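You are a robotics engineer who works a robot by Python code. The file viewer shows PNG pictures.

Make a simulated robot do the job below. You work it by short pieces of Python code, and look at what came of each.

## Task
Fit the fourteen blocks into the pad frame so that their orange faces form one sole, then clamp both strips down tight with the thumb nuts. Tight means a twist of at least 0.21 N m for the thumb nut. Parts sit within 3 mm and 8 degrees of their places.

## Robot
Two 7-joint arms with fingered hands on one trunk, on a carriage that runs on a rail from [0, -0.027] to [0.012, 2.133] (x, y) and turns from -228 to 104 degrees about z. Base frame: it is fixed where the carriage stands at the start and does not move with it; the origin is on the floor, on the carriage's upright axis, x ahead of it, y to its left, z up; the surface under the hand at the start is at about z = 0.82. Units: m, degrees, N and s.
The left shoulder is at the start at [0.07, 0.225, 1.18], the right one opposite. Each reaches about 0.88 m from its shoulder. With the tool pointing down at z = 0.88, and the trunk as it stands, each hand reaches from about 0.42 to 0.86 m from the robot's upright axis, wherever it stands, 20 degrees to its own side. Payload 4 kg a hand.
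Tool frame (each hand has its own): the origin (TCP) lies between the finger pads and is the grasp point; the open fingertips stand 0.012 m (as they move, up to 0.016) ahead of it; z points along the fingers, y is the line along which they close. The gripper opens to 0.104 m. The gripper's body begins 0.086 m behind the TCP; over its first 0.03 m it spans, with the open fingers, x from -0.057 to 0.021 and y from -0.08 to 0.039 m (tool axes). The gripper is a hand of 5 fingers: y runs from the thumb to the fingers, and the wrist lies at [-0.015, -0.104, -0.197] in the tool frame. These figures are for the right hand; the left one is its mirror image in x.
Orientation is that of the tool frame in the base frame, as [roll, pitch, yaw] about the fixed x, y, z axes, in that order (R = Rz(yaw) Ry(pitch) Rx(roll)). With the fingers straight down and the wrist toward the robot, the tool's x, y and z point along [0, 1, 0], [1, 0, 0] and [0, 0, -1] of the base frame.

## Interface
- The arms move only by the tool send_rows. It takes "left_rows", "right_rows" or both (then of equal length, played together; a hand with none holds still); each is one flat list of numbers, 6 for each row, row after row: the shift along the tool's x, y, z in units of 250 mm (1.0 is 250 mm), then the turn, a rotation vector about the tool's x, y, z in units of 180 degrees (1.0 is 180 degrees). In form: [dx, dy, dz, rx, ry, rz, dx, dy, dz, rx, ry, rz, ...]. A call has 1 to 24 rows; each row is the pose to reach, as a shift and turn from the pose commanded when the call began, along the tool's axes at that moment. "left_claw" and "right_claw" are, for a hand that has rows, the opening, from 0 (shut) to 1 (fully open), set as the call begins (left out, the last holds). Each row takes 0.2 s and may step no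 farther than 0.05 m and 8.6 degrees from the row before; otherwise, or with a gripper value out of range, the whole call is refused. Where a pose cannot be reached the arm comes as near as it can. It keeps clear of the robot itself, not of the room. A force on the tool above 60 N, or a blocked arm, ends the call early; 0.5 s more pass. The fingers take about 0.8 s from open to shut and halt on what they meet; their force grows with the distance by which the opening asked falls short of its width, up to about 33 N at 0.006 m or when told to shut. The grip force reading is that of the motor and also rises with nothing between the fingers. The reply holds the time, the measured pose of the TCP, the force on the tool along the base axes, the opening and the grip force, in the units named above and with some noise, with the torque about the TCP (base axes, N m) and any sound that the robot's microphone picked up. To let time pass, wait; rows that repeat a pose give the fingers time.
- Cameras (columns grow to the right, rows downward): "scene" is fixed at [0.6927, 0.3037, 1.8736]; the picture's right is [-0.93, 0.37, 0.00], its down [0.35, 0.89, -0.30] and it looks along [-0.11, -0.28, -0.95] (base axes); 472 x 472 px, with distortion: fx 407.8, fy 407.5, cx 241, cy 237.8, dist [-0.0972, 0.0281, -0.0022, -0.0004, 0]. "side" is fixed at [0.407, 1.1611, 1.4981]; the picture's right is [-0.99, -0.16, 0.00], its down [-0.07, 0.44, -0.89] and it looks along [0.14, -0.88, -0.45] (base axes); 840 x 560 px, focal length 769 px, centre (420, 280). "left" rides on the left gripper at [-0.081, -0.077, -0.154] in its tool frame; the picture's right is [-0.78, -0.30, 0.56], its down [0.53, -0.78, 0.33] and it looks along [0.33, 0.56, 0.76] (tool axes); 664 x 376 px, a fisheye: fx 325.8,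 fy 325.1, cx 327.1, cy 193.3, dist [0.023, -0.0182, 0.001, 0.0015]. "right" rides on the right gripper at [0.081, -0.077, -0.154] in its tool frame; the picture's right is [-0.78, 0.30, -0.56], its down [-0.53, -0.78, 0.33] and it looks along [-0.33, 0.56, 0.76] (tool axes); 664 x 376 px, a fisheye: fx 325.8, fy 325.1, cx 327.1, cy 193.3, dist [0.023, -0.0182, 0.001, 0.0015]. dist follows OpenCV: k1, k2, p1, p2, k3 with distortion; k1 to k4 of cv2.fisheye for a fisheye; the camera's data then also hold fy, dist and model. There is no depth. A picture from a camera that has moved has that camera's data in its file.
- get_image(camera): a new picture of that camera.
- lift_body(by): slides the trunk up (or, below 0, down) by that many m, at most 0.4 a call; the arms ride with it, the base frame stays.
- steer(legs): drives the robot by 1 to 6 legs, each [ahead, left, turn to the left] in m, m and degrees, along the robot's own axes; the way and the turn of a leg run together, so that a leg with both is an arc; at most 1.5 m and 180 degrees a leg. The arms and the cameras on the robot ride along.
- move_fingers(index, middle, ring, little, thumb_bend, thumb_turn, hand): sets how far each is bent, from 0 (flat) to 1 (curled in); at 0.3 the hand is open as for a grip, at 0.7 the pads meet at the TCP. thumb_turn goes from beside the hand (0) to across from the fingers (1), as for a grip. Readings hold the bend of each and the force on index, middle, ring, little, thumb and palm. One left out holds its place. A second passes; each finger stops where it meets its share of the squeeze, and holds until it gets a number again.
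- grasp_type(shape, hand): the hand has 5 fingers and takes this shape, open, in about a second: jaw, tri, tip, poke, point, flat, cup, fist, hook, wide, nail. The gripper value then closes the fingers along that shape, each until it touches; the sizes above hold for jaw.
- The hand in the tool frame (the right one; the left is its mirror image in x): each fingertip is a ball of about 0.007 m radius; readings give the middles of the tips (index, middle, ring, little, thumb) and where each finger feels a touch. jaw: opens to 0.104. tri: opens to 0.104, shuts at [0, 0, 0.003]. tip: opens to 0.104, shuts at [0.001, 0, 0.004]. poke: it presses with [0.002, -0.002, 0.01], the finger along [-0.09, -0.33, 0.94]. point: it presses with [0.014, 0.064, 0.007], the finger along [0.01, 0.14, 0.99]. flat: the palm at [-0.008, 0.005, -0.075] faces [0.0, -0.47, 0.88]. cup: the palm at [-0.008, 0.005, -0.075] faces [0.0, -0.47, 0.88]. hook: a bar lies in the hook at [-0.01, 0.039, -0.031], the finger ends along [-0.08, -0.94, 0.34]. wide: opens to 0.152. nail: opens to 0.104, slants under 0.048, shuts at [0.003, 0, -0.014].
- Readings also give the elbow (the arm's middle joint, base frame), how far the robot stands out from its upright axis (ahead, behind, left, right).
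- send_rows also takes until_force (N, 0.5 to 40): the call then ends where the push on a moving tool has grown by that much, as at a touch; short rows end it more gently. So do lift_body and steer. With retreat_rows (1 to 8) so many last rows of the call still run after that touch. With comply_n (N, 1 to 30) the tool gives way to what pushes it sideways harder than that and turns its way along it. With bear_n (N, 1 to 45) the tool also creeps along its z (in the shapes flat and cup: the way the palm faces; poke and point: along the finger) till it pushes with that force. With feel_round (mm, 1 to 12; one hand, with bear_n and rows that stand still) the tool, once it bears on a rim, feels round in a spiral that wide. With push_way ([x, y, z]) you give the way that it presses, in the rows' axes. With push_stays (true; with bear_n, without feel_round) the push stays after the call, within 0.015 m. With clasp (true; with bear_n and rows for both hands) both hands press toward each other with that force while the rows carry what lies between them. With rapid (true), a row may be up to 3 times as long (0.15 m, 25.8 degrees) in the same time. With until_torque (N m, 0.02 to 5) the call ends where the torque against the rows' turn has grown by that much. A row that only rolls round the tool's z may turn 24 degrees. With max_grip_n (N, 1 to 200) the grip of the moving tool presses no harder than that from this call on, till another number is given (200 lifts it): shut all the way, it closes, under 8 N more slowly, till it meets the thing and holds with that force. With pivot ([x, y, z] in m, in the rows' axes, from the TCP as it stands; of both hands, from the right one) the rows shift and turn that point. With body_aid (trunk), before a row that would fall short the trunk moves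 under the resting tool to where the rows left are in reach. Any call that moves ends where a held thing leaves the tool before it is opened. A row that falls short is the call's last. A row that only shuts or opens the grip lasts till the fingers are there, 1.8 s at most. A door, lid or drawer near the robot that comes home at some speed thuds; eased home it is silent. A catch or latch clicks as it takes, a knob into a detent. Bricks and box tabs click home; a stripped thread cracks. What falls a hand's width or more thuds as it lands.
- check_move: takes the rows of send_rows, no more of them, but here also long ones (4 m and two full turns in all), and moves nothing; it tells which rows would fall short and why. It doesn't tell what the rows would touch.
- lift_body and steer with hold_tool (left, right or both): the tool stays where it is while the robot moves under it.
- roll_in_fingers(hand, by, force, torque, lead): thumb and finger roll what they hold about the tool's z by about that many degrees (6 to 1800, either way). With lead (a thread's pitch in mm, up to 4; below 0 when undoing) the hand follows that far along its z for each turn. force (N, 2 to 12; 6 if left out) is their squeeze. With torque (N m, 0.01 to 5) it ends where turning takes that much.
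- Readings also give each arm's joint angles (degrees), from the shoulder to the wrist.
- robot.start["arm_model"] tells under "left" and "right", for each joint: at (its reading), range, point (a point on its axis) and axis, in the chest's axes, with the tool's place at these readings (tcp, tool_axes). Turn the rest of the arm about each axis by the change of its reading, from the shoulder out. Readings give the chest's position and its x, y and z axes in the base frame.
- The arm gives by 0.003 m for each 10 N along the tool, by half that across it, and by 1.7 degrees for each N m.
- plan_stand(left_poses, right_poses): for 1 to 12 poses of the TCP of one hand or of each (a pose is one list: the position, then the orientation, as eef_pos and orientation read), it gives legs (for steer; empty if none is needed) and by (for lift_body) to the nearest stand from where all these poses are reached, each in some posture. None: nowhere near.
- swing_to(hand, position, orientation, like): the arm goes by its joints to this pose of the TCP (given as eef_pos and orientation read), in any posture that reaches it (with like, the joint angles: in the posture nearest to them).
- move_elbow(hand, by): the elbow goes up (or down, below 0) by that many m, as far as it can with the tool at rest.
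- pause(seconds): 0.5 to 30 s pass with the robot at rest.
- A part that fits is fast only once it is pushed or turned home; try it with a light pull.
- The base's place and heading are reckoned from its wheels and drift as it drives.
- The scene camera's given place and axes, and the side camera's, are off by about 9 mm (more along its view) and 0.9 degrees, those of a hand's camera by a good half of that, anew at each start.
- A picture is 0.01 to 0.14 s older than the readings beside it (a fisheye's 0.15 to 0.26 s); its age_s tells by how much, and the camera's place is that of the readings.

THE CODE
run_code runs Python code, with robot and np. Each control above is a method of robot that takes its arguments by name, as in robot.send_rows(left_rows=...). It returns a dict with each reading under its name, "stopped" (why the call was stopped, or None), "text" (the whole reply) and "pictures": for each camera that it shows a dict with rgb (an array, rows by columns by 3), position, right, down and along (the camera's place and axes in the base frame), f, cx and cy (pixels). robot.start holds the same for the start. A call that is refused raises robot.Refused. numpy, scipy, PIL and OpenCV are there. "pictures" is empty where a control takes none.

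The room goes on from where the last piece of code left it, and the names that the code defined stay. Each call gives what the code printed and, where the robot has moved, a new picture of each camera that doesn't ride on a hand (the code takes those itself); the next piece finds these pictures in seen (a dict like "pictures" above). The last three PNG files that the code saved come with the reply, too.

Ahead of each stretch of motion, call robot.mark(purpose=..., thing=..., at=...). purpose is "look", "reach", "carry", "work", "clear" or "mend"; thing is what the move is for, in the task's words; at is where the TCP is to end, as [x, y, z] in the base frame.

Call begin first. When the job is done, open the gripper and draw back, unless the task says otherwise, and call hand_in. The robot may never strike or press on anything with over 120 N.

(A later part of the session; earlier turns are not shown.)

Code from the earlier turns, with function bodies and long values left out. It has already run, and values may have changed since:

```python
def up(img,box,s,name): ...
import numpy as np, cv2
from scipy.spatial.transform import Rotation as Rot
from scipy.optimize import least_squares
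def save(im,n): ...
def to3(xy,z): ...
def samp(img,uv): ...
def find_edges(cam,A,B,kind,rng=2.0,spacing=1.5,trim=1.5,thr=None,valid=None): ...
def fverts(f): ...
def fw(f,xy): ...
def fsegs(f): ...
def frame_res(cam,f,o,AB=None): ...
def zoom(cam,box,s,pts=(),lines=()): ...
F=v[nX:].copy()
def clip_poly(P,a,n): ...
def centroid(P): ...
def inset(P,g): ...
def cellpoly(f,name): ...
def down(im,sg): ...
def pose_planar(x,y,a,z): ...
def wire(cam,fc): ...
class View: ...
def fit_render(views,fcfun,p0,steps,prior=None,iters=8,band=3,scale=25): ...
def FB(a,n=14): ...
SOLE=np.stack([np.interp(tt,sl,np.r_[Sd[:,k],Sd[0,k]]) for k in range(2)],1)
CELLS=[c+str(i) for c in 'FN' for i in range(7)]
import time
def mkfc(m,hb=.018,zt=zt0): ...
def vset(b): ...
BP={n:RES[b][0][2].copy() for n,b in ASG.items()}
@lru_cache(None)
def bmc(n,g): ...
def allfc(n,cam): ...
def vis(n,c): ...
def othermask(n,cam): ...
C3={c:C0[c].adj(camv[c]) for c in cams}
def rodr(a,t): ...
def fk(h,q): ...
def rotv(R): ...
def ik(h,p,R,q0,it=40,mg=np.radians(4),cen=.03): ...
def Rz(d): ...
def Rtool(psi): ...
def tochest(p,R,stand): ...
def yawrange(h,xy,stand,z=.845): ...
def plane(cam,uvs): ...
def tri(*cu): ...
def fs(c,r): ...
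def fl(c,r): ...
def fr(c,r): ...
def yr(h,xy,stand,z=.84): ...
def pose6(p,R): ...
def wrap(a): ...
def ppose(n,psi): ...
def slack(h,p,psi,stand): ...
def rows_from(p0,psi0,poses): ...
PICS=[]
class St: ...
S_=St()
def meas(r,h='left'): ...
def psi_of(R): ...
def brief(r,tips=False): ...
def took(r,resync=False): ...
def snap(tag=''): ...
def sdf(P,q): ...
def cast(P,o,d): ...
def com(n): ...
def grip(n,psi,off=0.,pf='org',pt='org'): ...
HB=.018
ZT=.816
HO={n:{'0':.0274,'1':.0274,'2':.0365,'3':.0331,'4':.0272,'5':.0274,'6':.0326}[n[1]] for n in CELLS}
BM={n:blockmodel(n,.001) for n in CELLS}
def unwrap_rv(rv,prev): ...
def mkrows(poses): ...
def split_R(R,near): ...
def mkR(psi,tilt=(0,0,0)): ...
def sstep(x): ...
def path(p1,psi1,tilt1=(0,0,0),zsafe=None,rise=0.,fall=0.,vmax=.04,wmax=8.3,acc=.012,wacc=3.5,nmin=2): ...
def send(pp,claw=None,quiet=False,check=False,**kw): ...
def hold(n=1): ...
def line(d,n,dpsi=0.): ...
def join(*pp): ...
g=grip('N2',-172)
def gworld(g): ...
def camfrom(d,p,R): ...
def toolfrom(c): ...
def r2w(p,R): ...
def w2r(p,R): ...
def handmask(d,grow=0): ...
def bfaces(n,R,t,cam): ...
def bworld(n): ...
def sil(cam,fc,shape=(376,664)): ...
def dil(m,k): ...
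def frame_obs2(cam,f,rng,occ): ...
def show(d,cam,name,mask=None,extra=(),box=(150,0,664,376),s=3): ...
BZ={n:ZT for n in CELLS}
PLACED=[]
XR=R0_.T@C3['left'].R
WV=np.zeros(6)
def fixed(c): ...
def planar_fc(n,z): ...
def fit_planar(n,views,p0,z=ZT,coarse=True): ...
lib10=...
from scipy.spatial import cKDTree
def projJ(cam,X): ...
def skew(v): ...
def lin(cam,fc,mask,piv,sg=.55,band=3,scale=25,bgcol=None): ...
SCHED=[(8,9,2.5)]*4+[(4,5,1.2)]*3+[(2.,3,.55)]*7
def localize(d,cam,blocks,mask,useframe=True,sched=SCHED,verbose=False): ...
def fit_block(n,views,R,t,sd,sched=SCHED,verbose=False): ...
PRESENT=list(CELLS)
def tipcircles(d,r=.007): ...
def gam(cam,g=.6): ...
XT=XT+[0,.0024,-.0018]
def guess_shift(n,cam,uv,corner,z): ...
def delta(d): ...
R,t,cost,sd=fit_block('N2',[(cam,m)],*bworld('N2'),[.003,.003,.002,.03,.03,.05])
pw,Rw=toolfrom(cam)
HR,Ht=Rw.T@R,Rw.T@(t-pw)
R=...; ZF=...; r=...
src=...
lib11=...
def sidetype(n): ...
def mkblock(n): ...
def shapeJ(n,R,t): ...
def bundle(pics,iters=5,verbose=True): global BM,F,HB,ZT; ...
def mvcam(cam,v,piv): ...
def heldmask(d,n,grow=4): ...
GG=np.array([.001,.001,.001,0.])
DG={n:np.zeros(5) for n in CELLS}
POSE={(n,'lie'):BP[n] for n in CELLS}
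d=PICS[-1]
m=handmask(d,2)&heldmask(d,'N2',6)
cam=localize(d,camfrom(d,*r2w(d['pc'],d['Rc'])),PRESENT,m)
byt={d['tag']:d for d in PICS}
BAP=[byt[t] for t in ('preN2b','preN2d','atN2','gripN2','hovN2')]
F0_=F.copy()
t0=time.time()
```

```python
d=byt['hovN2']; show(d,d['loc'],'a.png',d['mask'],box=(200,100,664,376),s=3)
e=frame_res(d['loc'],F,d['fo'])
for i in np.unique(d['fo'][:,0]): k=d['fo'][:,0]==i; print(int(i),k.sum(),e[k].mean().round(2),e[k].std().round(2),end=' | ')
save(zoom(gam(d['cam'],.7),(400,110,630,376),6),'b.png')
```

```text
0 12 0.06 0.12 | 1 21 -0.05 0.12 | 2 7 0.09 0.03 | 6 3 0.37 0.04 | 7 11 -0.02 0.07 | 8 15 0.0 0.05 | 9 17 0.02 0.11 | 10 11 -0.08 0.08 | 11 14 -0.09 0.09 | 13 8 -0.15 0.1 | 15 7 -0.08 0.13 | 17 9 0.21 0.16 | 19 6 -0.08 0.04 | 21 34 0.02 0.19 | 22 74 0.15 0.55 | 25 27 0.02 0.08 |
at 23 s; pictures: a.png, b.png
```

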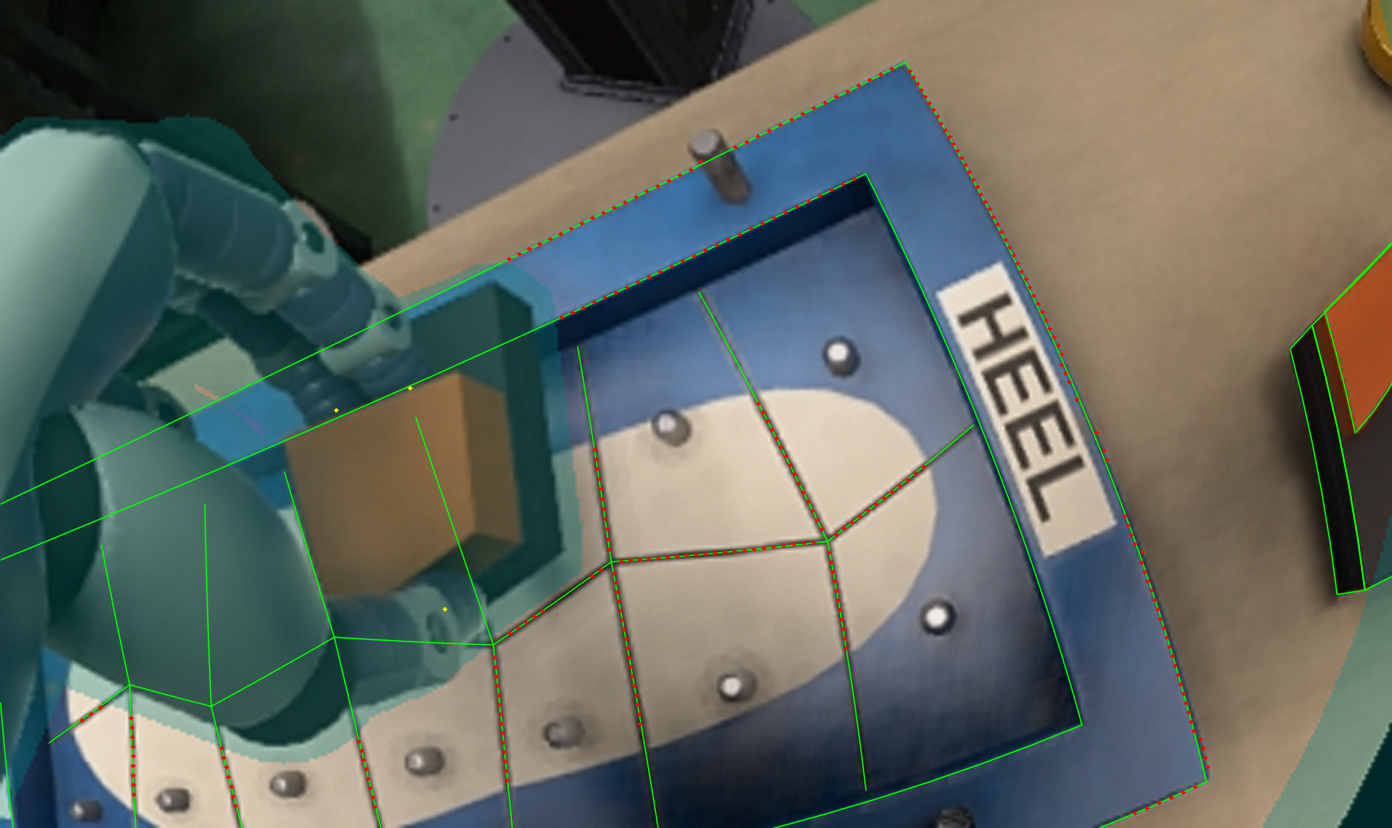

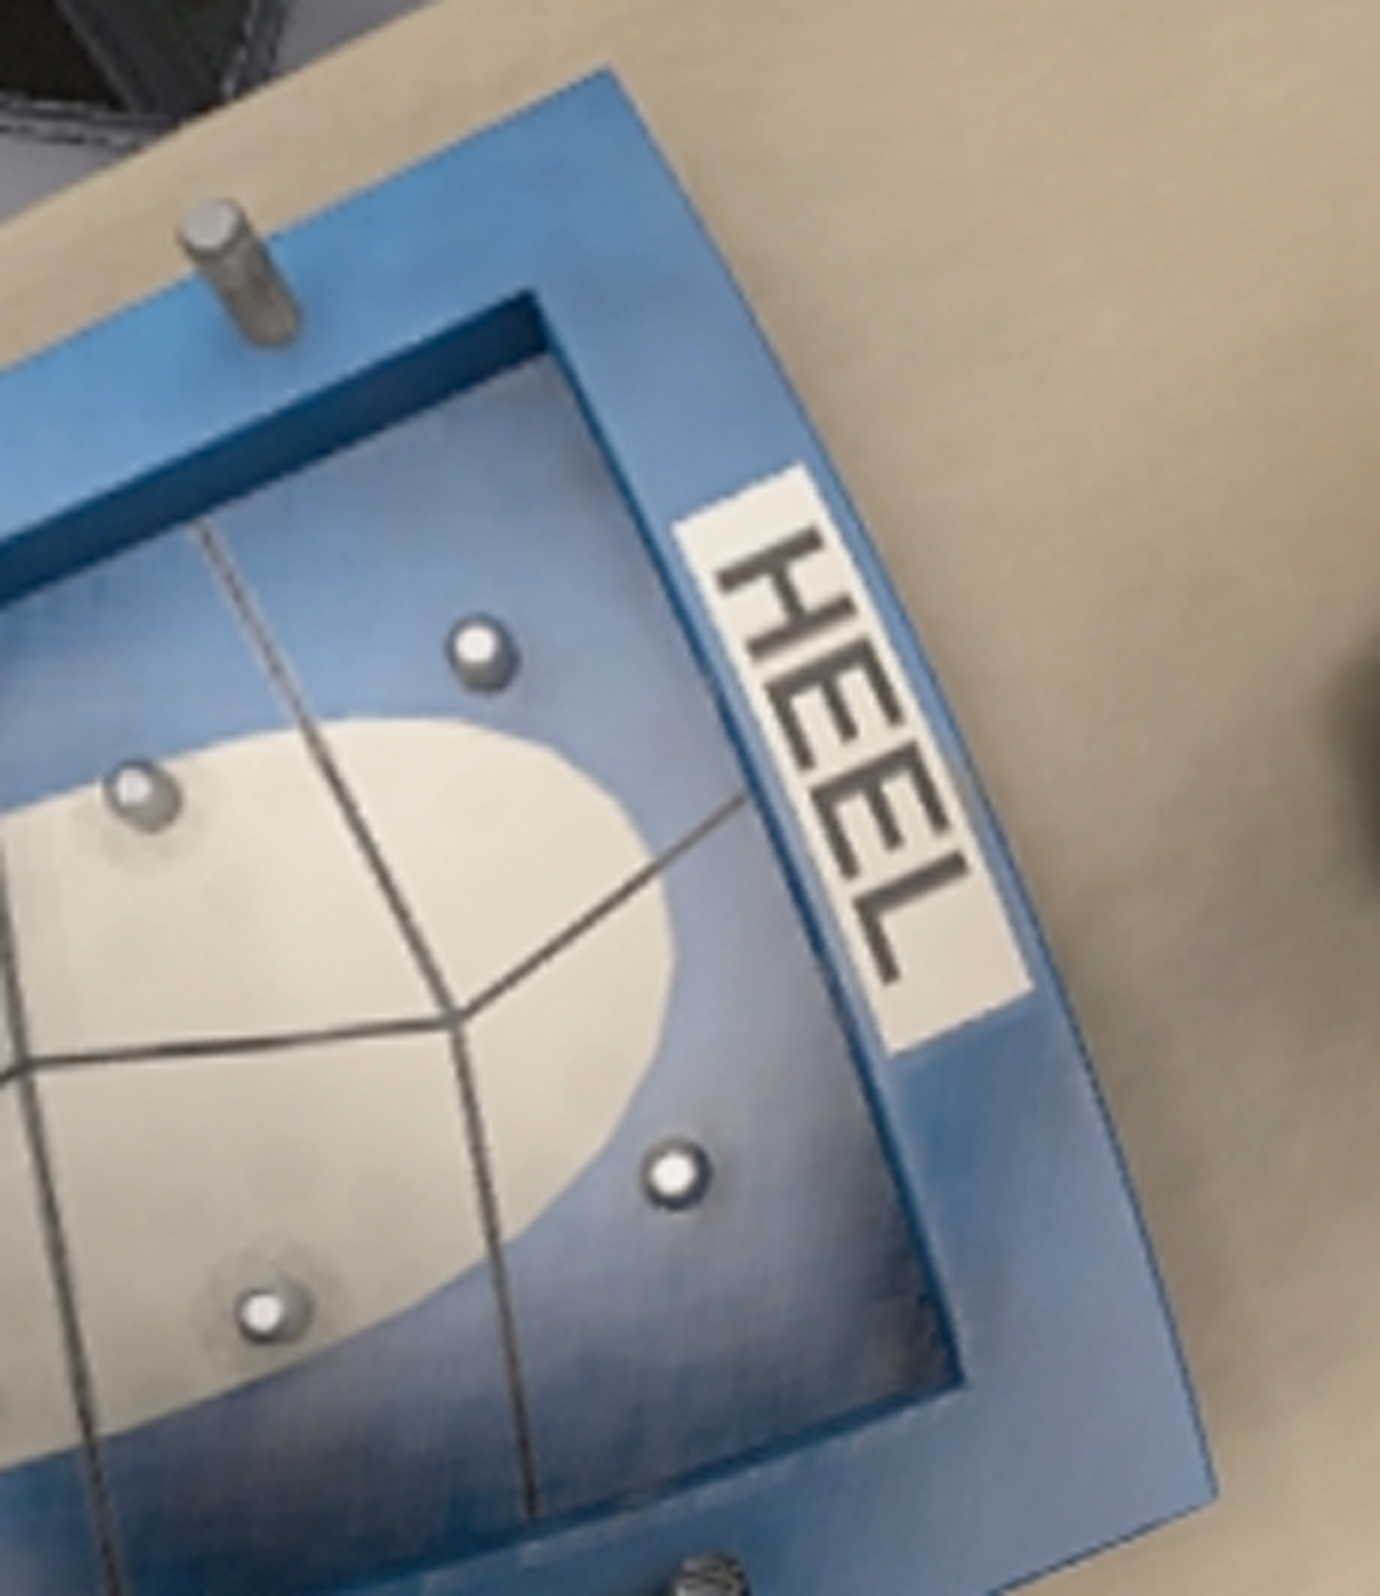

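```python
lib12=r'''
def fsegs(f):
    S,A,B=fverts(f); zf,zt,hx,hy,w=f[3:8]; L=[]
    for i in range(7): L.append((S[i],S[i+1],zf,'ridge'))
    for i in range(1,7): L.append((S[i],A[i],zf,'ridge')); L.append((S[i],B[i],zf,'ridge'))
    for (a,b,z) in ((hx+w,hy+w,zt),(hx,hy,zt),(hx,hy,zf)):
        q=[np.array(p) for p in ((a,b),(a,-b),(-a,-b),(-a,b))]
        for i in range(4): L.append((q[i],q[(i+1)%4],z,'step'))
    A3=to3(fw(f,np.array([l[0] for l in L])),np.array([l[2] for l in L])); B3=to3(fw(f,np.array([l[1] for l in L])),np.array([l[2] for l in L]))
    return A3,B3,[l[3] for l in L]
def signed_edges(cam,A,B,dvec,rng,occ,fn,th=8,spacing=3,trim=4):
    "edge where fn(colour) falls when one goes along dvec (3D)"
    img=cam.img.astype(np.float32); H,W=img.shape[:2]
    t=np.linspace(0,1,50); L=np.linalg.norm(np.diff(cam.proj(A+(B-A)*t[:,None]),axis=0),axis=1).sum()
    t=np.linspace(trim/L,1-trim/L,int(np.clip(L/spacing,2,600))); X=A+(B-A)*t[:,None]; uv=cam.proj(X)
    ok=(uv[:,0]>4)&(uv[:,0]<W-5)&(uv[:,1]>4)&(uv[:,1]<H-5); ok&=occ(X,uv); t,X,uv=t[ok],X[ok],uv[ok]
    if len(t)==0: return t,uv,uv,X
    d=cam.proj(X+(B-A)*1e-3)-uv; d/=np.linalg.norm(d,axis=1,keepdims=True); n=np.stack([-d[:,1],d[:,0]],1)
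    n*=np.sign(((cam.proj(X+dvec*.001)-uv)*n).sum(1))[:,None]
    s=np.arange(-rng-1,rng+1.01,.25); g=fn(img)
    prof=sum(samp(g,uv[:,None]+n[:,None]*s[None,:,None]+d[:,None]*k) for k in (-1,0,1))/3
    resp=np.zeros_like(prof); resp[:,2:-2]=prof[:,:-4]-prof[:,4:]
    i=np.where((np.abs(s)<=rng)[None],resp,-1e9).argmax(1); j=np.arange(len(t)); a,b,c=resp[j,i-1],resp[j,i],resp[j,i+1]; ok=(b>=a)&(b>=c)&(b>th)
    off=s[i]+.25*np.clip(.5*(a-c)/(a-2*b+c-1e-9),-1,1)
    return t[ok],(uv+n*off[:,None])[ok],n[ok],X[ok]
def frame_obs2(cam,f,rng,occ):
    A,B,K=fsegs(f); img=cam.img.astype(np.float32); H,W=img.shape[:2]; out=[]
    r,gr,b=img[...,0],img[...,1],img[...,2]; cream=(r>110)&(gr>100)&(b>85)&(r-b>2)&(r-b<60)&(r-gr<25); blue=(b-r>6)&(b>gr)
    def at(m,uv): return m[np.clip(np.round(uv[:,1]).astype(int),0,H-1),np.clip(np.round(uv[:,0]).astype(int),0,W-1)]
    cen=np.r_[f[:2],f[4]]; lum=lambda I:I.mean(-1); down_=np.array([0,0,-1.]); hgt=f[4]-f[3]
    for i in range(len(K)):
        if K[i]=='ridge':
            t,uv,n=find_edges(cam,A[i],B[i],K[i],rng=rng,spacing=3,trim=4,valid=occ)
            if len(t)==0: continue
            ok=at(cream,uv+n*4.5)&at(cream,uv-n*4.5)
        else:
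            mid=(A[i]+B[i])/2; nrm=(cen-mid) if i>=23 else (mid-cen); nrm[2]=0; nrm/=np.linalg.norm(nrm); facing=np.dot(cam.pos-mid,nrm)>0
            if i>=23 and not facing: continue
            if i>=27: t,uv,n,X=signed_edges(cam,A[i],B[i],-down_,rng,occ,lum,6)
            elif facing: t,uv,n,X=signed_edges(cam,A[i],B[i],nrm,rng,occ,lum,6)
            else: t,uv,n,X=signed_edges(cam,A[i],B[i],nrm,rng,occ,lambda I:-I[...,0],8)
            if len(t)==0: continue
            if facing:
                th=np.abs(((cam.proj(X+down_*hgt*(1 if i<27 else -1))-cam.proj(X))*n).sum(1)); ok=(th>3)&at(blue,uv-n*(2 if i<27 else -1.5))
                if i<23: ok&=at(blue,uv-n*4)
            else: ok=at(blue,uv-n*2)&at(blue,uv-n*4.5)&~at(blue,uv+n*3)
        for j in np.where(ok)[0]: out.append((i,t[j],uv[j,0],uv[j,1],n[j,0],n[j,1]))
    return np.array(out).reshape(-1,6)
'''
open('lib12.py','w').write(lib12); exec(lib12)
e=byt['start']; e['mask']=handmask(e,3); e['world']={n:(n,'lie0' if n=='N2' else 'lie') for n in CELLS}; POSE['N2','lie0']=np.array([.6667,.1023,np.radians(176.2),0])
BAP=[byt[t] for t in ('start','preN2b','preN2d','atN2','gripN2','hovN2')]
bundle(BAP,8)
print({n:round(float(HO[n])*1000,2) for n in CELLS})
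for e in BAP: delta(e)
d=byt['hovN2']; d['fo']=frame_obs2(d['loc'],F,2.,lambda X,uv:d['mask'][np.clip(uv[:,1].round().astype(int),0,375),np.clip(uv[:,0].round().astype(int),0,663)])
e=frame_res(d['loc'],F,d['fo'])
for i in np.unique(d['fo'][:,0]): k=d['fo'][:,0]==i; print(int(i),k.sum(),e[k].mean().round(2),e[k].std().round(2),end=' | ')
def circ(cam,c,r,col=(255,0,255)):
    t=np.linspace(0,2*np.pi,30); return (cam.proj(np.asarray(c)+r*np.stack([np.cos(t),np.sin(t),0*t],1)),col)
ex=sum([[circ(d['loc'],np.r_[fw(F,BM[n]['c']),F[3]],.0035),circ(d['loc'],np.r_[fw(F,BM[n]['c']),F[3]+.009],.002)] for n in CELLS],[])
show(d,d['loc'],'a.png',None,ex,box=(230,110,620,376),s=4)
```

```text
0 cost 0.216 frame 0.491 GG [ 0.85 -0.08  0.18  0.08] HB 18.60 ZT 0.8150 [0.8238 0.8425 0.0634 0.1545 0.0216]
1 cost 0.239 frame 0.211 GG [0.87 0.24 0.39 0.06] HB 18.55 ZT 0.8153 [0.8238 0.8422 0.0636 0.1546 0.0217]
2 cost 0.226 frame 0.139 GG [0.87 0.48 0.58 0.06] HB 18.51 ZT 0.8154 [0.8238 0.8421 0.0637 0.1546 0.0217]
3 cost 0.212 frame 0.105 GG [0.87 0.62 0.59 0.07] HB 18.52 ZT 0.8154 [0.8238 0.842  0.0637 0.1546 0.0218]
4 cost 0.209 frame 0.098 GG [0.87 0.72 0.62 0.08] HB 18.53 ZT 0.8155 [0.8238 0.842  0.0638 0.1546 0.0217]
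5 cost 0.206 frame 0.095 GG [0.87 0.79 0.63 0.09] HB 18.54 ZT 0.8155 [0.8238 0.842  0.0638 0.1546 0.0217]
6 cost 0.206 frame 0.094 GG [0.87 0.84 0.63 0.09] HB 18.54 ZT 0.8156 [0.8238 0.842  0.0638 0.1546 0.0217]
7 cost 0.204 frame 0.093 GG [0.87 0.87 0.64 0.1 ] HB 18.54 ZT 0.8156 [0.8238 0.842  0.0638 0.1546 0.0217]
{'F0': 28.57, 'F1': 28.05, 'F2': 36.59, 'F3': 34.08, 'F4': 26.89, 'F5': 28.44, 'F6': 32.66, 'N0': 28.12, 'N1': 27.9, 'N2': 36.83, 'N3': 33.16, 'N4': 27.2, 'N5': 28.19, 'N6': 32.6}
start seen-cmd mm [-1.12  0.47 -0.36] deg [-0.03 -0.15 -0.03] meas-cmd [0. 0. 0.] sd [0.22 0.15 0.12] {'frame': (299, 0.12), 'F0': 0.31, 'F1': 0.93, 'F2': 0.19, 'F3': 0.18, 'F4': 0.16, 'F5': 0.19, 'F6': 0.15, 'N0': 0.16, 'N1': 0.16, 'N2': 0.17, 'N3': 0.18, 'N4': 0.18, 'N5': 0.16}
preN2b seen-cmd mm [-0.46  1.11  0.15] deg [-0.21  0.07 -0.05] meas-cmd [-0.8  0.1  0. ] sd [0.05 0.04 0.09] {'frame': (110, 0.56), 'F3': 0.29, 'F5': 0.44, 'F6': 0.23, 'N0': 0.23, 'N1': 0.27, 'N3': 0.31, 'N5': 0.34}
preN2d seen-cmd mm [ 1.53 -0.04 -0.01] deg [-0.08  0.09 -0.02] meas-cmd [ 0.8  0.9 -0.1] sd [0.04 0.04 0.05] {'frame': (141, 0.24), 'F1': 0.43, 'F3': 0.19, 'F5': 0.32, 'F6': 0.16, 'N1': 0.27, 'N3': 0.21, 'N5': 0.33}
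atN2 seen-cmd mm [0.38 0.5  2.31] deg [0.04 0.18 0.24] meas-cmd [ 1.4 -0.5  0.6] sd [0.03 0.03 0.05] {'frame': (142, 0.13), 'F1': 0.43, 'F3': 0.29, 'F5': 0.36, 'N1': 0.3, 'N3': 0.22, 'N5': 0.28}
gripN2 seen-cmd mm [0.25 0.17 0.67] deg [0.01 0.21 0.28] meas-cmd [1.6 0.6 1.4] sd [0.03 0.03 0.05] {'frame': (142, 0.11), 'F1': 0.46, 'F3': 0.32, 'F5': 0.37, 'N1': 0.31, 'N3': 0.24, 'N5': 0.3}
hovN2 seen-cmd mm [ 4.    4.63 -0.61] deg [ 0.34 -0.02 -0.07] meas-cmd [1.9 0.  1.9] sd [0.19 0.08 0.1 ] {'frame': (276, 0.28), 'F0': 0.17}
0 12 0.3 0.16 | 1 21 0.03 0.1 | 2 9 0.0 0.06 | 6 3 -0.16 0.02 | 7 11 -0.06 0.05 | 8 15 0.01 0.05 | 9 19 -0.02 0.12 | 10 11 -0.0 0.08 | 11 14 -0.11 0.06 | 13 8 -0.1 0.06 | 15 8 -0.07 0.1 | 17 9 0.01 0.12 | 19 6 0.46 0.07 | 21 36 0.04 0.13 | 22 79 0.01 0.12 | 23 2 -0.21 0.11 | 25 28 -0.02 0.1 | 27 1 0.7 0.0 | 28 9 0.52 0.09 | 29 29 -0.1 0.07 |
at 23 s; pictures: a.png
```

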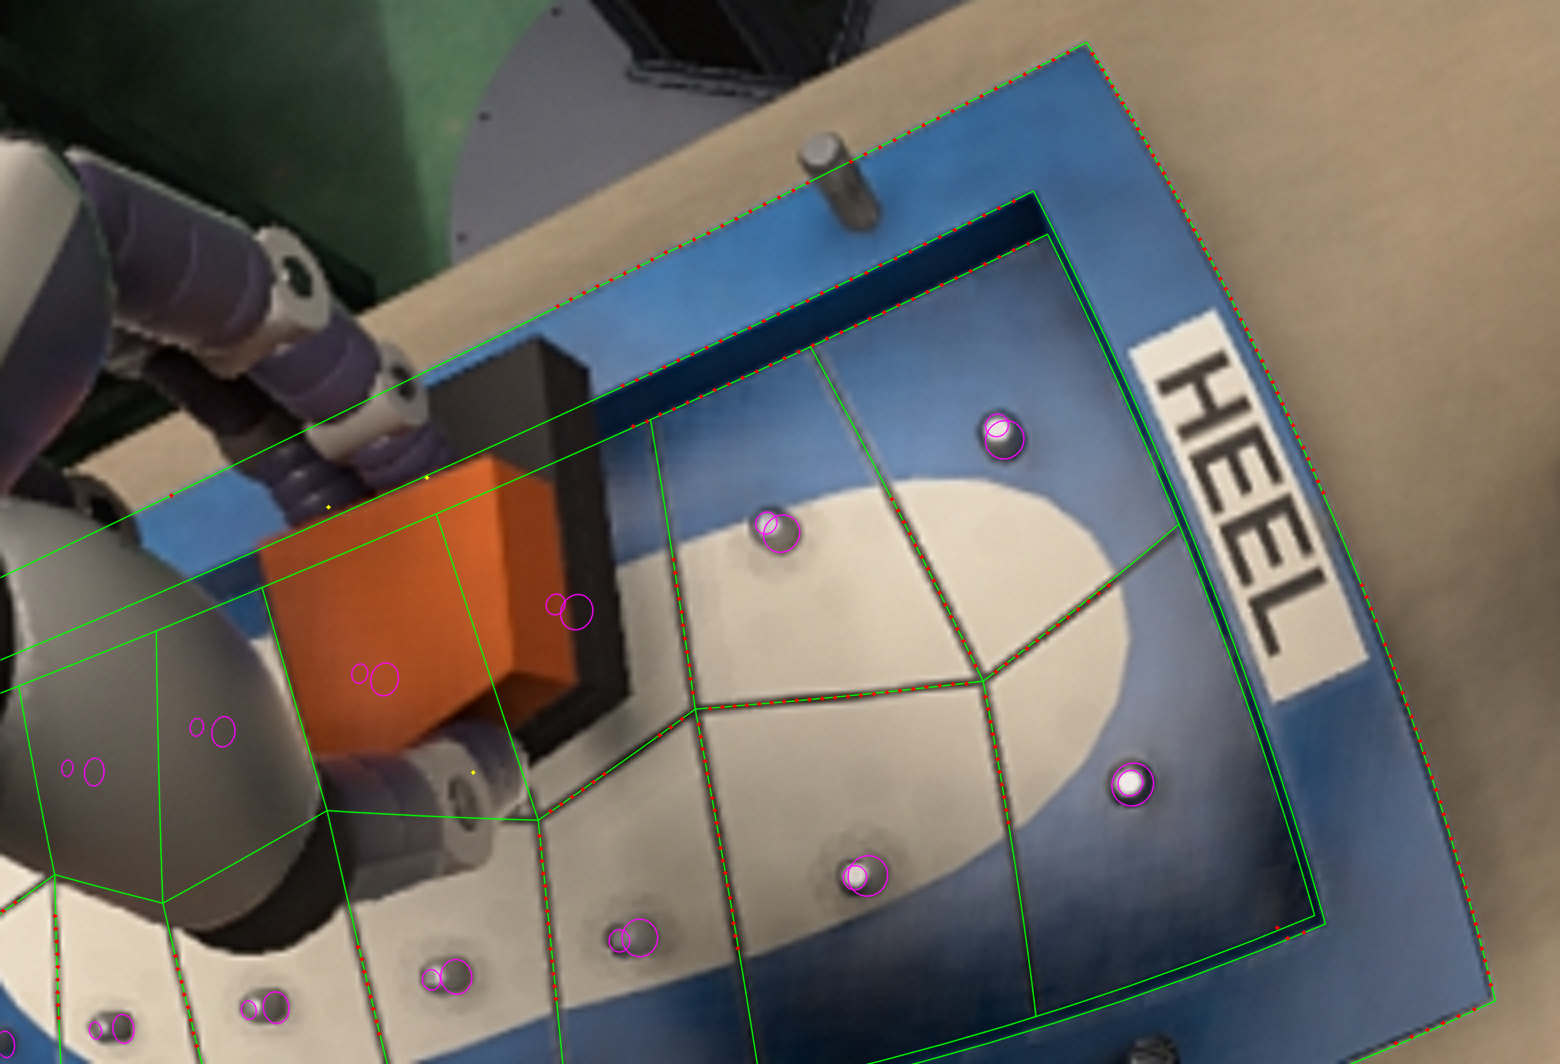

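```python
lib13=r'''
def cellpose(n): return Rz(np.degrees(F[2])),np.r_[fw(F,BM[n]['c']),ZF]
def inhand(d,n,sd=(.003,.003,.0015,.04,.04,.06),sched=SCHED):
    global HR,Ht
    c0=camfrom(d,np.zeros(3),np.eye(3)); m=handmask(d,1)
    # fingers behind the block do not hide it
    HR,Ht,cost,s=fit_block(n,[(c0,m|(cv2.erode(sil(c0,bfaces(n,HR,Ht,c0)),np.ones((9,9),np.uint8))>0)&thumbfree(d))],HR,Ht,sd,sched)
    d['HR'],d['Ht'],d['n']=HR,Ht,n
    return cost,s
def thumbfree(d):
    m=np.zeros((376,664),np.uint8); c=camfrom(d,np.zeros(3),np.eye(3)); T=d['tips']; uv=c.proj(T)
    def caps(a,ra,b,rb):
        for t in np.linspace(0,1,30): q=np.array(a)*(1-t)+np.array(b)*t; cv2.circle(m,(int(q[0]),int(q[1])),int(ra*(1-t)+rb*t),1,-1)
    k1=c.proj(T[4]+[0,-.006-.25*(.05+T[4][1]),-.05]); k2=c.proj(T[4]+[0,-.002-.1*(.05+T[4][1]),-.018])
    caps((245,280),53,k1,34); caps(k1,28,k2,24); caps(k2,24,uv[4],18)
    return m==0
def look(tag,n=None,sched=SCHED,pic=None):
    d=pic or snap(tag); m=handmask(d,2)
    if n is not None:
        cost,s=inhand(d,n); m&=heldmask(d,n,4)
    d['mask']=m; d['world']={k:(k,'in' if k in PLACED else 'lie') for k in PRESENT}
    localize(d,camfrom(d,*r2w(d['pc'],d['Rc'])),PRESENT,m,sched=sched); delta(d)
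    if n is not None:
        pw,Rw=toolfrom(d['loc']); Rb,tb=Rw@HR,pw+Rw@Ht; Rc,tc=cellpose(n); d['err']=tb-tc; d['rerr']=np.degrees(rotv(Rb@Rc.T))
        print('   block-cell mm',(d['err']*1000).round(2),'deg',d['rerr'].round(2),'in hand',(Ht*1000).round(1),'cost',cost,'sd',(s[:3]*1000).round(2),np.degrees(s[3:]).round(2))
    return d
def aim(d,Rb,tb,level=1.):
    "command pose that takes the held thing to (Rb,tb), from picture d"
    pw,Rw=toolfrom(d['loc']); Rn=Rb@HR.T
    if level<1:
        v=rotv(Rn@Rw.T); v[:2]*=level; Rn=Rot.from_rotvec(v).as_matrix()@Rw
    pn=tb-Rn@Ht
    p=d['pc']+(pn-pw); R=(Rn@Rw.T)@d['Rc']; psi,tilt=split_R(R,S_.psi); return p,psi,tilt
def showheld(d,n,name,box=(230,110,620,376),s=4):
    c0=camfrom(d,np.zeros(3),np.eye(3)); Rc,tc=cellpose(n); B=to3(BM[n]['base'],0)@Rc.T+tc
    show(d,d['loc'],name,None,[(uv,(0,255,255)) for uv,_ in wire(c0,bfaces(n,HR,Ht,c0))],box=box,s=s)
'''
open('lib13.py','w').write(lib13); exec(lib13)
ZF=F[3]-.0002
e=byt['grip2N2']; PRESENT.append('N2'); m=handmask(e,2); cam=localize(e,camfrom(e,*r2w(e['pc'],e['Rc'])),[n for n in PRESENT if n!='N2'],m); delta(e)
R,t,cost,sd=fit_block('N2',[(cam,m)],*bworld('N2'),[.003,.003,.002,.03,.03,.05]); print(t,Rot.from_matrix(R).as_euler('xyz',degrees=True),cost,sd); PRESENT.remove('N2')
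pw,Rw=toolfrom(cam); HR,Ht=Rw.T@R,Rw.T@(t-pw); print(Ht)
d=look('',n='N2',pic=byt['hovN2'])
Rc,tc=cellpose('N2'); p,psi,tilt=aim(d,Rc,tc+[0,0,.021]); print(p-S_.p,psi,np.degrees(tilt))
r=send(join(path(p,psi,tilt,vmax=.012,acc=.005),([(p,mkR(psi,tilt))],[psi])))
d=look('lowN2','N2'); showheld(d,'N2','a.png')
```

```text
grip2N2 seen-cmd mm [0.55 0.22 0.72] deg [0.01 0.2  0.28] meas-cmd [2.1 0.6 1.2] sd [0.03 0.03 0.04] {'frame': (147, 0.07), 'F1': 0.28, 'F3': 0.2, 'F5': 0.21, 'N1': 0.18, 'N3': 0.18, 'N5': 0.23}
[0.6403 0.182  0.816 ] [ -0.1969  -0.5127 172.6641] [0.22] [0.0002 0.0001 0.0003 0.003  0.0032 0.0024]
[-0.0009  0.0091  0.034 ]
hovN2 seen-cmd mm [ 4.01  4.63 -0.6 ] deg [ 0.34 -0.02 -0.06] meas-cmd [1.9 0.  1.9] sd [0.16 0.06 0.08] {'frame': (338, 0.1), 'F0': 0.13}
   block-cell mm [ 2.93  3.83 36.46] deg [ 1.31 -0.18 -0.86] in hand [-1.   9.6 34.8] cost [0.27] sd [0.09 0.11 0.23] [0.12 0.15 0.12]
[-0.0028 -0.0029 -0.0155] -171.1412201041495 [-0.3677  1.271  -0.0041]
t 24.2 stop None pos [0.4827, 0.045, 0.8815] ori [179.6, -1.2, -81.4] F [-0.1, 0.0, -0.8] gap 0.0306 grip 12.6 ff [5.2, 5.6, 0.1, 0.0, 10.8, 0.1] q [54.7, 75.9, -80.8, 104.4, 112.8, -78.0, -112.4]
    left joints allow a turn about the tool's z of: [100.0, -80.0]
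lowN2 seen-cmd mm [3.91 5.21 0.45] deg [ 0.62 -0.26 -0.31] meas-cmd [2.7 1.5 1.6] sd [0.12 0.05 0.07] {'frame': (372, 0.08), 'F0': 0.12}
   block-cell mm [ 0.06  0.65 22.18] deg [-0.08 -0.34  0.8 ] in hand [-0.9  9.6 34.6] cost [0.24] sd [0.09 0.12 0.24] [0.13 0.15 0.13]
at 24 s; pictures: scene, side, a.png
```

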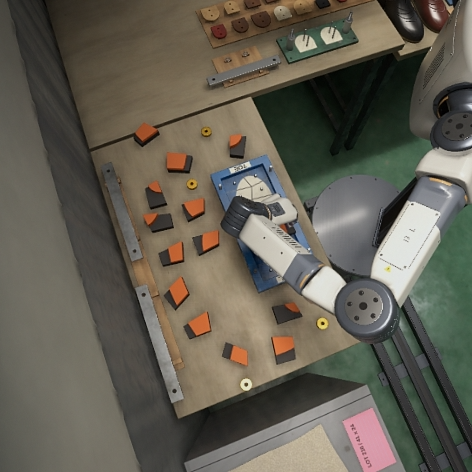

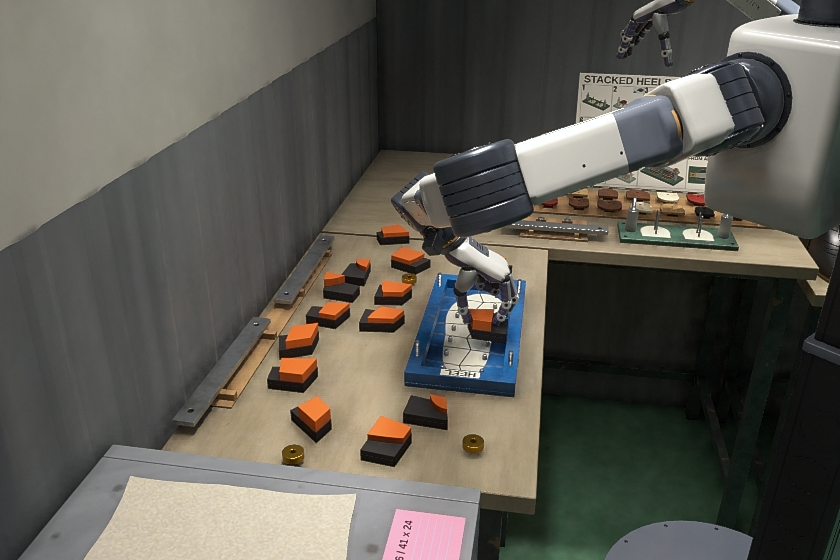

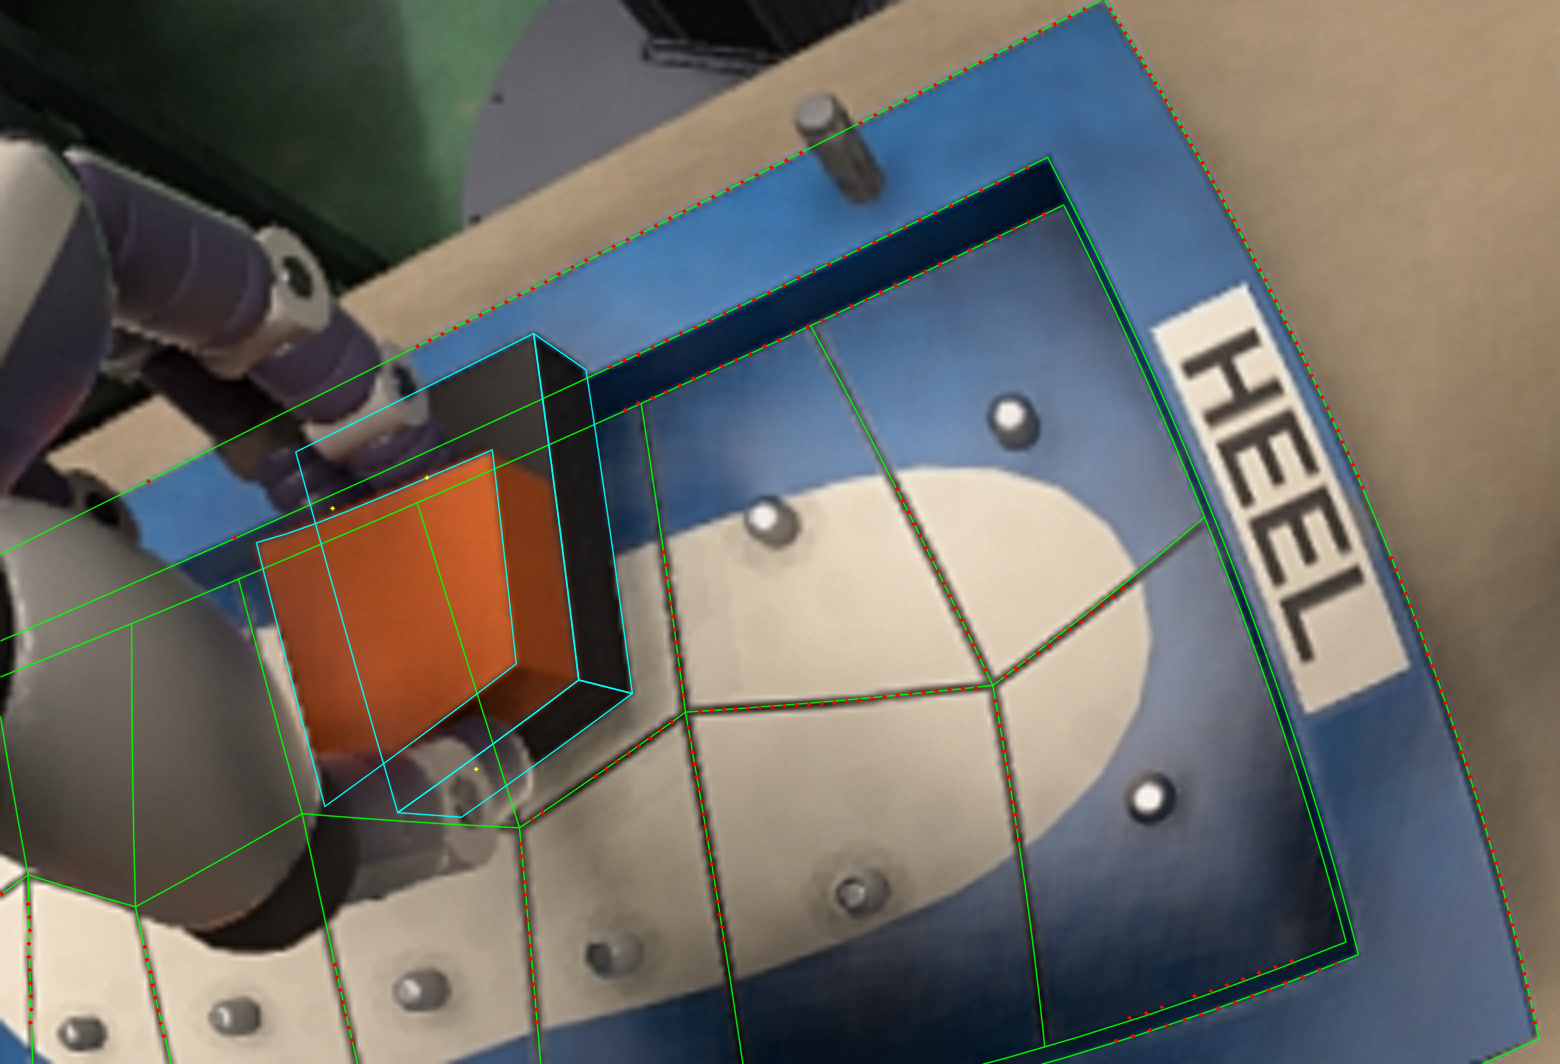

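```python
def descend(d,n,ztarget,force=4,step=.004,level=1.,off=(0,0),zcorr=.002):
    Rc,tc=cellpose(n); z0=d['err'][2]; o=np.r_[off,0]
    p1,psi,tilt=aim(d,Rc,tc+o+[0,0,z0-zcorr],level); R=mkR(psi,tilt)
    k=max(1,int(np.ceil((z0-zcorr-ztarget)/step))); zz=np.linspace(0,z0-zcorr-ztarget,k+1)
    poses=[(p1-[0,0,z],R) for z in zz]
    return send((poses,[psi]*len(poses)),until_force=force)
r=descend(d,'N2',-.0015)
d=look('inN2','N2'); showheld(d,'N2','a.png'); brief(r,True)
```

```text
t 26.0 stop None pos [0.4807, 0.0437, 0.859] ori [179.6, -1.0, -81.9] F [0.0, -0.7, 3.6] gap 0.0306 grip 11.8 ff [5.0, 6.2, 0.0, 0.0, 11.8, 0.0] q [54.9, 74.0, -84.2, 101.9, 112.1, -75.6, -114.5]
    left joints allow a turn about the tool's z of: [100.0, -80.0]
inN2 seen-cmd mm [3.95 5.59 2.38] deg [ 0.42 -0.54 -0.04] meas-cmd [0.6 1.1 2.8] sd [0.1  0.04 0.06] {'frame': (352, 0.08)}
   block-cell mm [0.92 1.72 2.07] deg [ 0.99  0.11 -0.23] in hand [-2.3  8.7 32.9] cost [0.46] sd [0.1  0.13 0.27] [0.17 0.15 0.15]
t 26.0 stop None pos [0.4807, 0.0437, 0.859] ori [179.6, -1.0, -81.9] F [0.0, -0.7, 3.6] gap 0.0306 grip 11.8 ff [5.0, 6.2, 0.0, 0.0, 11.8, 0.0] q [54.9, 74.0, -84.2, 101.9, 112.1, -75.6, -114.5]
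   tips [[-0.0087, 0.0177, 0.0035], [0.0086, 0.0221, 0.0037], [0.0248, -0.0036, -0.0648], [0.037, -0.0048, -0.0699], [-0.0004, -0.0277, 0.0029]] bend [0.61, 0.59, 1.0, 1.0, 0.55, 1.0]
    left joints allow a turn about the tool's z of: [100.0, -80.0]
at 26 s; pictures: scene, side, a.png
```

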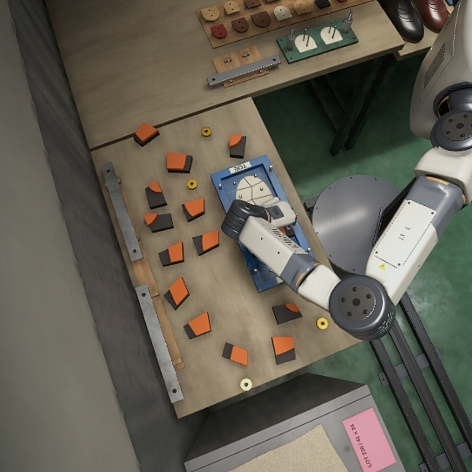

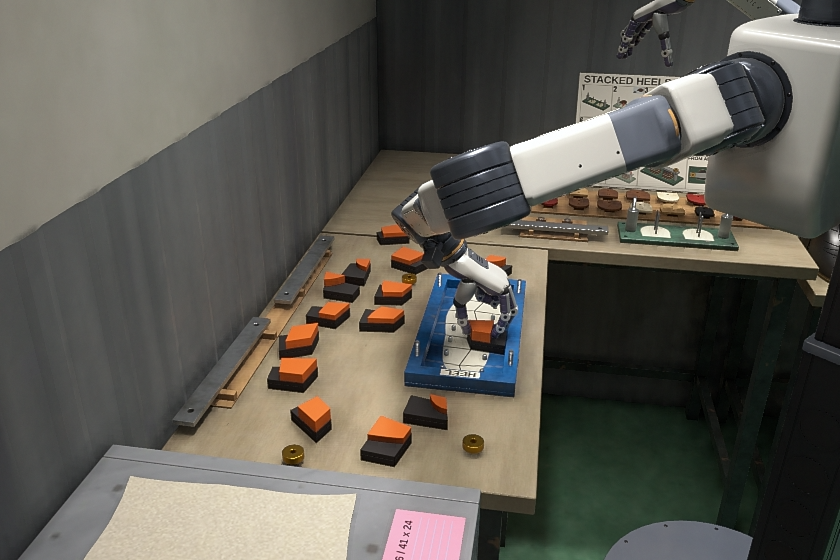

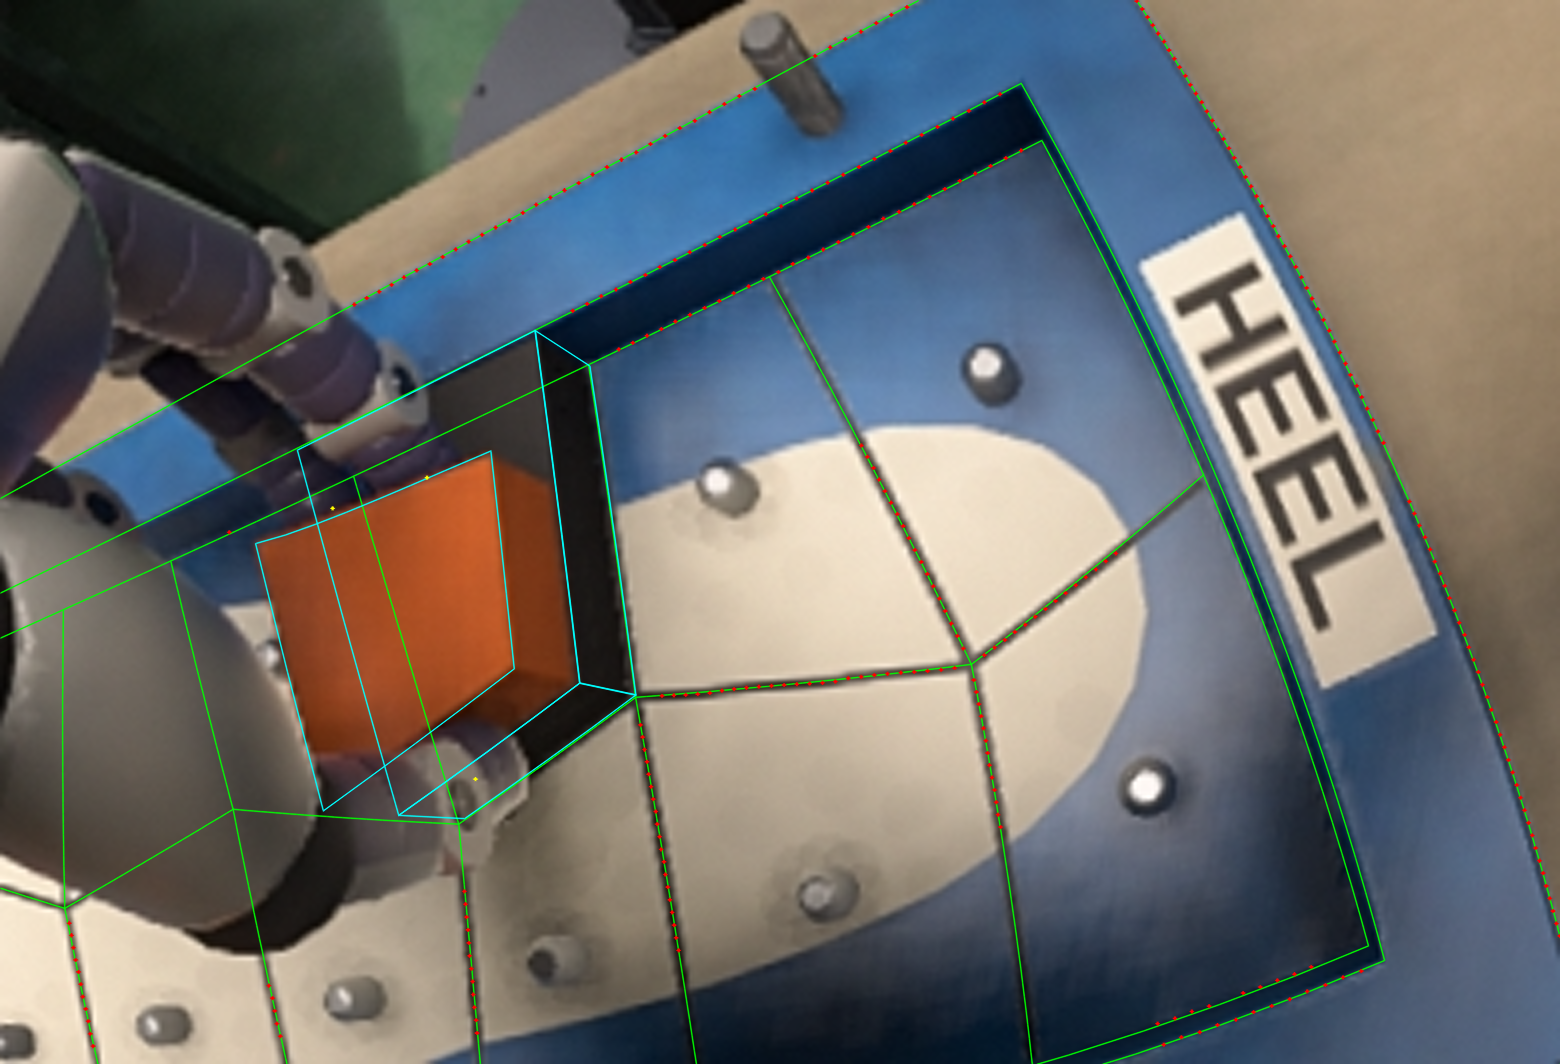

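```python
def calib(pics,tiprays=True,verbose=True):
    global XT,XR,WV
    XT0,XR0,WV0=XT.copy(),XR.copy(),WV.copy()
    def res(v):
        global XT,XR,WV
        XT=XT0+v[:3]; XR=Rot.from_rotvec(v[3:6]).as_matrix()@XR0; WV=WV0+np.r_[v[6:9],0,0,v[9]]; r=[]
        for d in pics:
            pw,Rw=toolfrom(d['loc']); pe,Re=r2w(d['pc'],d['Rc']); r+=list((pw-pe)/.0007)+list(rotv(Rw@Re.T)/np.radians(.25))
        if tiprays:
            d=byt['preN2b']; uv=np.array([[545,393],[398,490],[735,1185]])/7+[250-.43,150-.43]
            r+=list(((camfrom(d,np.zeros(3),np.eye(3)).proj(d['tips'][[0,1,4]])-uv)/1.5).ravel())
        else: r.append(v[2]/1e-5)
        return np.r_[r,v[:3]/.01,v[3:6]/.02]
    s=least_squares(res,np.zeros(10),x_scale=.001,loss='soft_l1'); rr=res(s.x)
    if verbose: print('XT',XT,'dXR',np.degrees(s.x[3:6]),'WV',WV[:3],np.degrees(WV[5]),'tipres',rr[-12:-6].round(1))
byt={d['tag']:d for d in PICS}
XTold,XRold=XT.copy(),XR.copy()
calib([byt[t] for t in ('start','preN2b','preN2d','gripN2','grip2N2','hovN2','lowN2')])
for t in ('start','preN2b','preN2d','atN2','grip2N2','hovN2','lowN2','inN2'): byt[t]['cost']={}; delta(byt[t])
e=byt['atN2']; pw,Rw=r2w(e['pc'],e['Rc'])
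for k,uv in ((4,(850,688)),(1,(405,688))):
    T=pw+Rw@e['tips'][k]; ray=C3['side'].ray(np.array([320+uv[0]/11-.45,310+uv[1]/11-.45])); X=C3['side'].pos+ray*(T[1]-C3['side'].pos[1])/ray[1]; print(k,T,X)
robot.mark(purpose='clear',thing='block in the third near cell',at=[float(x) for x in S_.p+[0,0,.03]])
r=send(hold(1),claw=.44); brief(r,True)
```

```text
XT [-0.0842 -0.0747 -0.1583] dXR [ 0.1338 -0.1395 -0.0076] WV [ 0.0024  0.0025 -0.0039] -0.01755445731759158 tipres [ 0.1  0.4  1.3 -0.5 -1.9 -0.4]
start seen-cmd mm [-1.22  0.04 -0.52] deg [ 0.11 -0.28 -0.02] meas-cmd [0. 0. 0.] sd [0.22 0.15 0.12] {}
preN2b seen-cmd mm [-0.73  0.85 -0.02] deg [-0.07 -0.05 -0.04] meas-cmd [-0.8  0.1  0. ] sd [0.05 0.04 0.09] {}
preN2d seen-cmd mm [ 1.31 -0.36 -0.18] deg [ 0.06 -0.04 -0.01] meas-cmd [ 0.8  0.9 -0.1] sd [0.04 0.04 0.05] {}
atN2 seen-cmd mm [0.16 0.17 2.15] deg [0.18 0.05 0.25] meas-cmd [ 1.4 -0.5  0.6] sd [0.03 0.03 0.05] {}
grip2N2 seen-cmd mm [ 0.34 -0.11  0.55] deg [0.15 0.07 0.29] meas-cmd [2.1 0.6 1.2] sd [0.03 0.03 0.04] {}
hovN2 seen-cmd mm [ 0.12 -0.24 -0.77] deg [ 0.18  0.09 -0.05] meas-cmd [1.9 0.  1.9] sd [0.16 0.06 0.08] {}
lowN2 seen-cmd mm [0.04 0.25 0.31] deg [ 0.46 -0.15 -0.3 ] meas-cmd [2.7 1.5 1.6] sd [0.12 0.05 0.07] {}
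inN2 seen-cmd mm [0.05 0.63 2.26] deg [ 0.26 -0.42 -0.03] meas-cmd [0.6 1.1 2.8] sd [0.1  0.04 0.06] {}
4 [0.6022 0.1842 0.8435] [0.6014 0.1842 0.8438]
1 [0.6636 0.1935 0.8435] [0.6627 0.1935 0.8426]
t 27.4 stop None pos [0.482, 0.0428, 0.8588] ori [179.7, -1.1, -81.9] F [0.6, -0.9, 1.0] gap 0.0489 grip 0.1 ff [0.8, 0.0, 0.0, 0.0, 0.1, 0.1] q [54.8, 73.9, -84.2, 101.8, 112.1, -75.6, -114.6]
    left joints allow a turn about the tool's z of: [100.0, -80.0]
t 27.4 stop None pos [0.482, 0.0428, 0.8588] ori [179.7, -1.1, -81.9] F [0.6, -0.9, 1.0] gap 0.0489 grip 0.1 ff [0.8, 0.0, 0.0, 0.0, 0.1, 0.1] q [54.8, 73.9, -84.2, 101.8, 112.1, -75.6, -114.6]
   tips [[-0.0092, 0.0337, 0.0042], [0.0085, 0.0302, 0.0042], [0.0248, -0.0083, -0.0571], [0.0363, -0.0083, -0.0628], [-0.0001, -0.0309, 0.0033]] bend [0.49, 0.53, 0.96, 0.97, 0.52, 1.0]
    left joints allow a turn about the tool's z of: [100.0, -80.0]
at 27 s; pictures: scene, side
```

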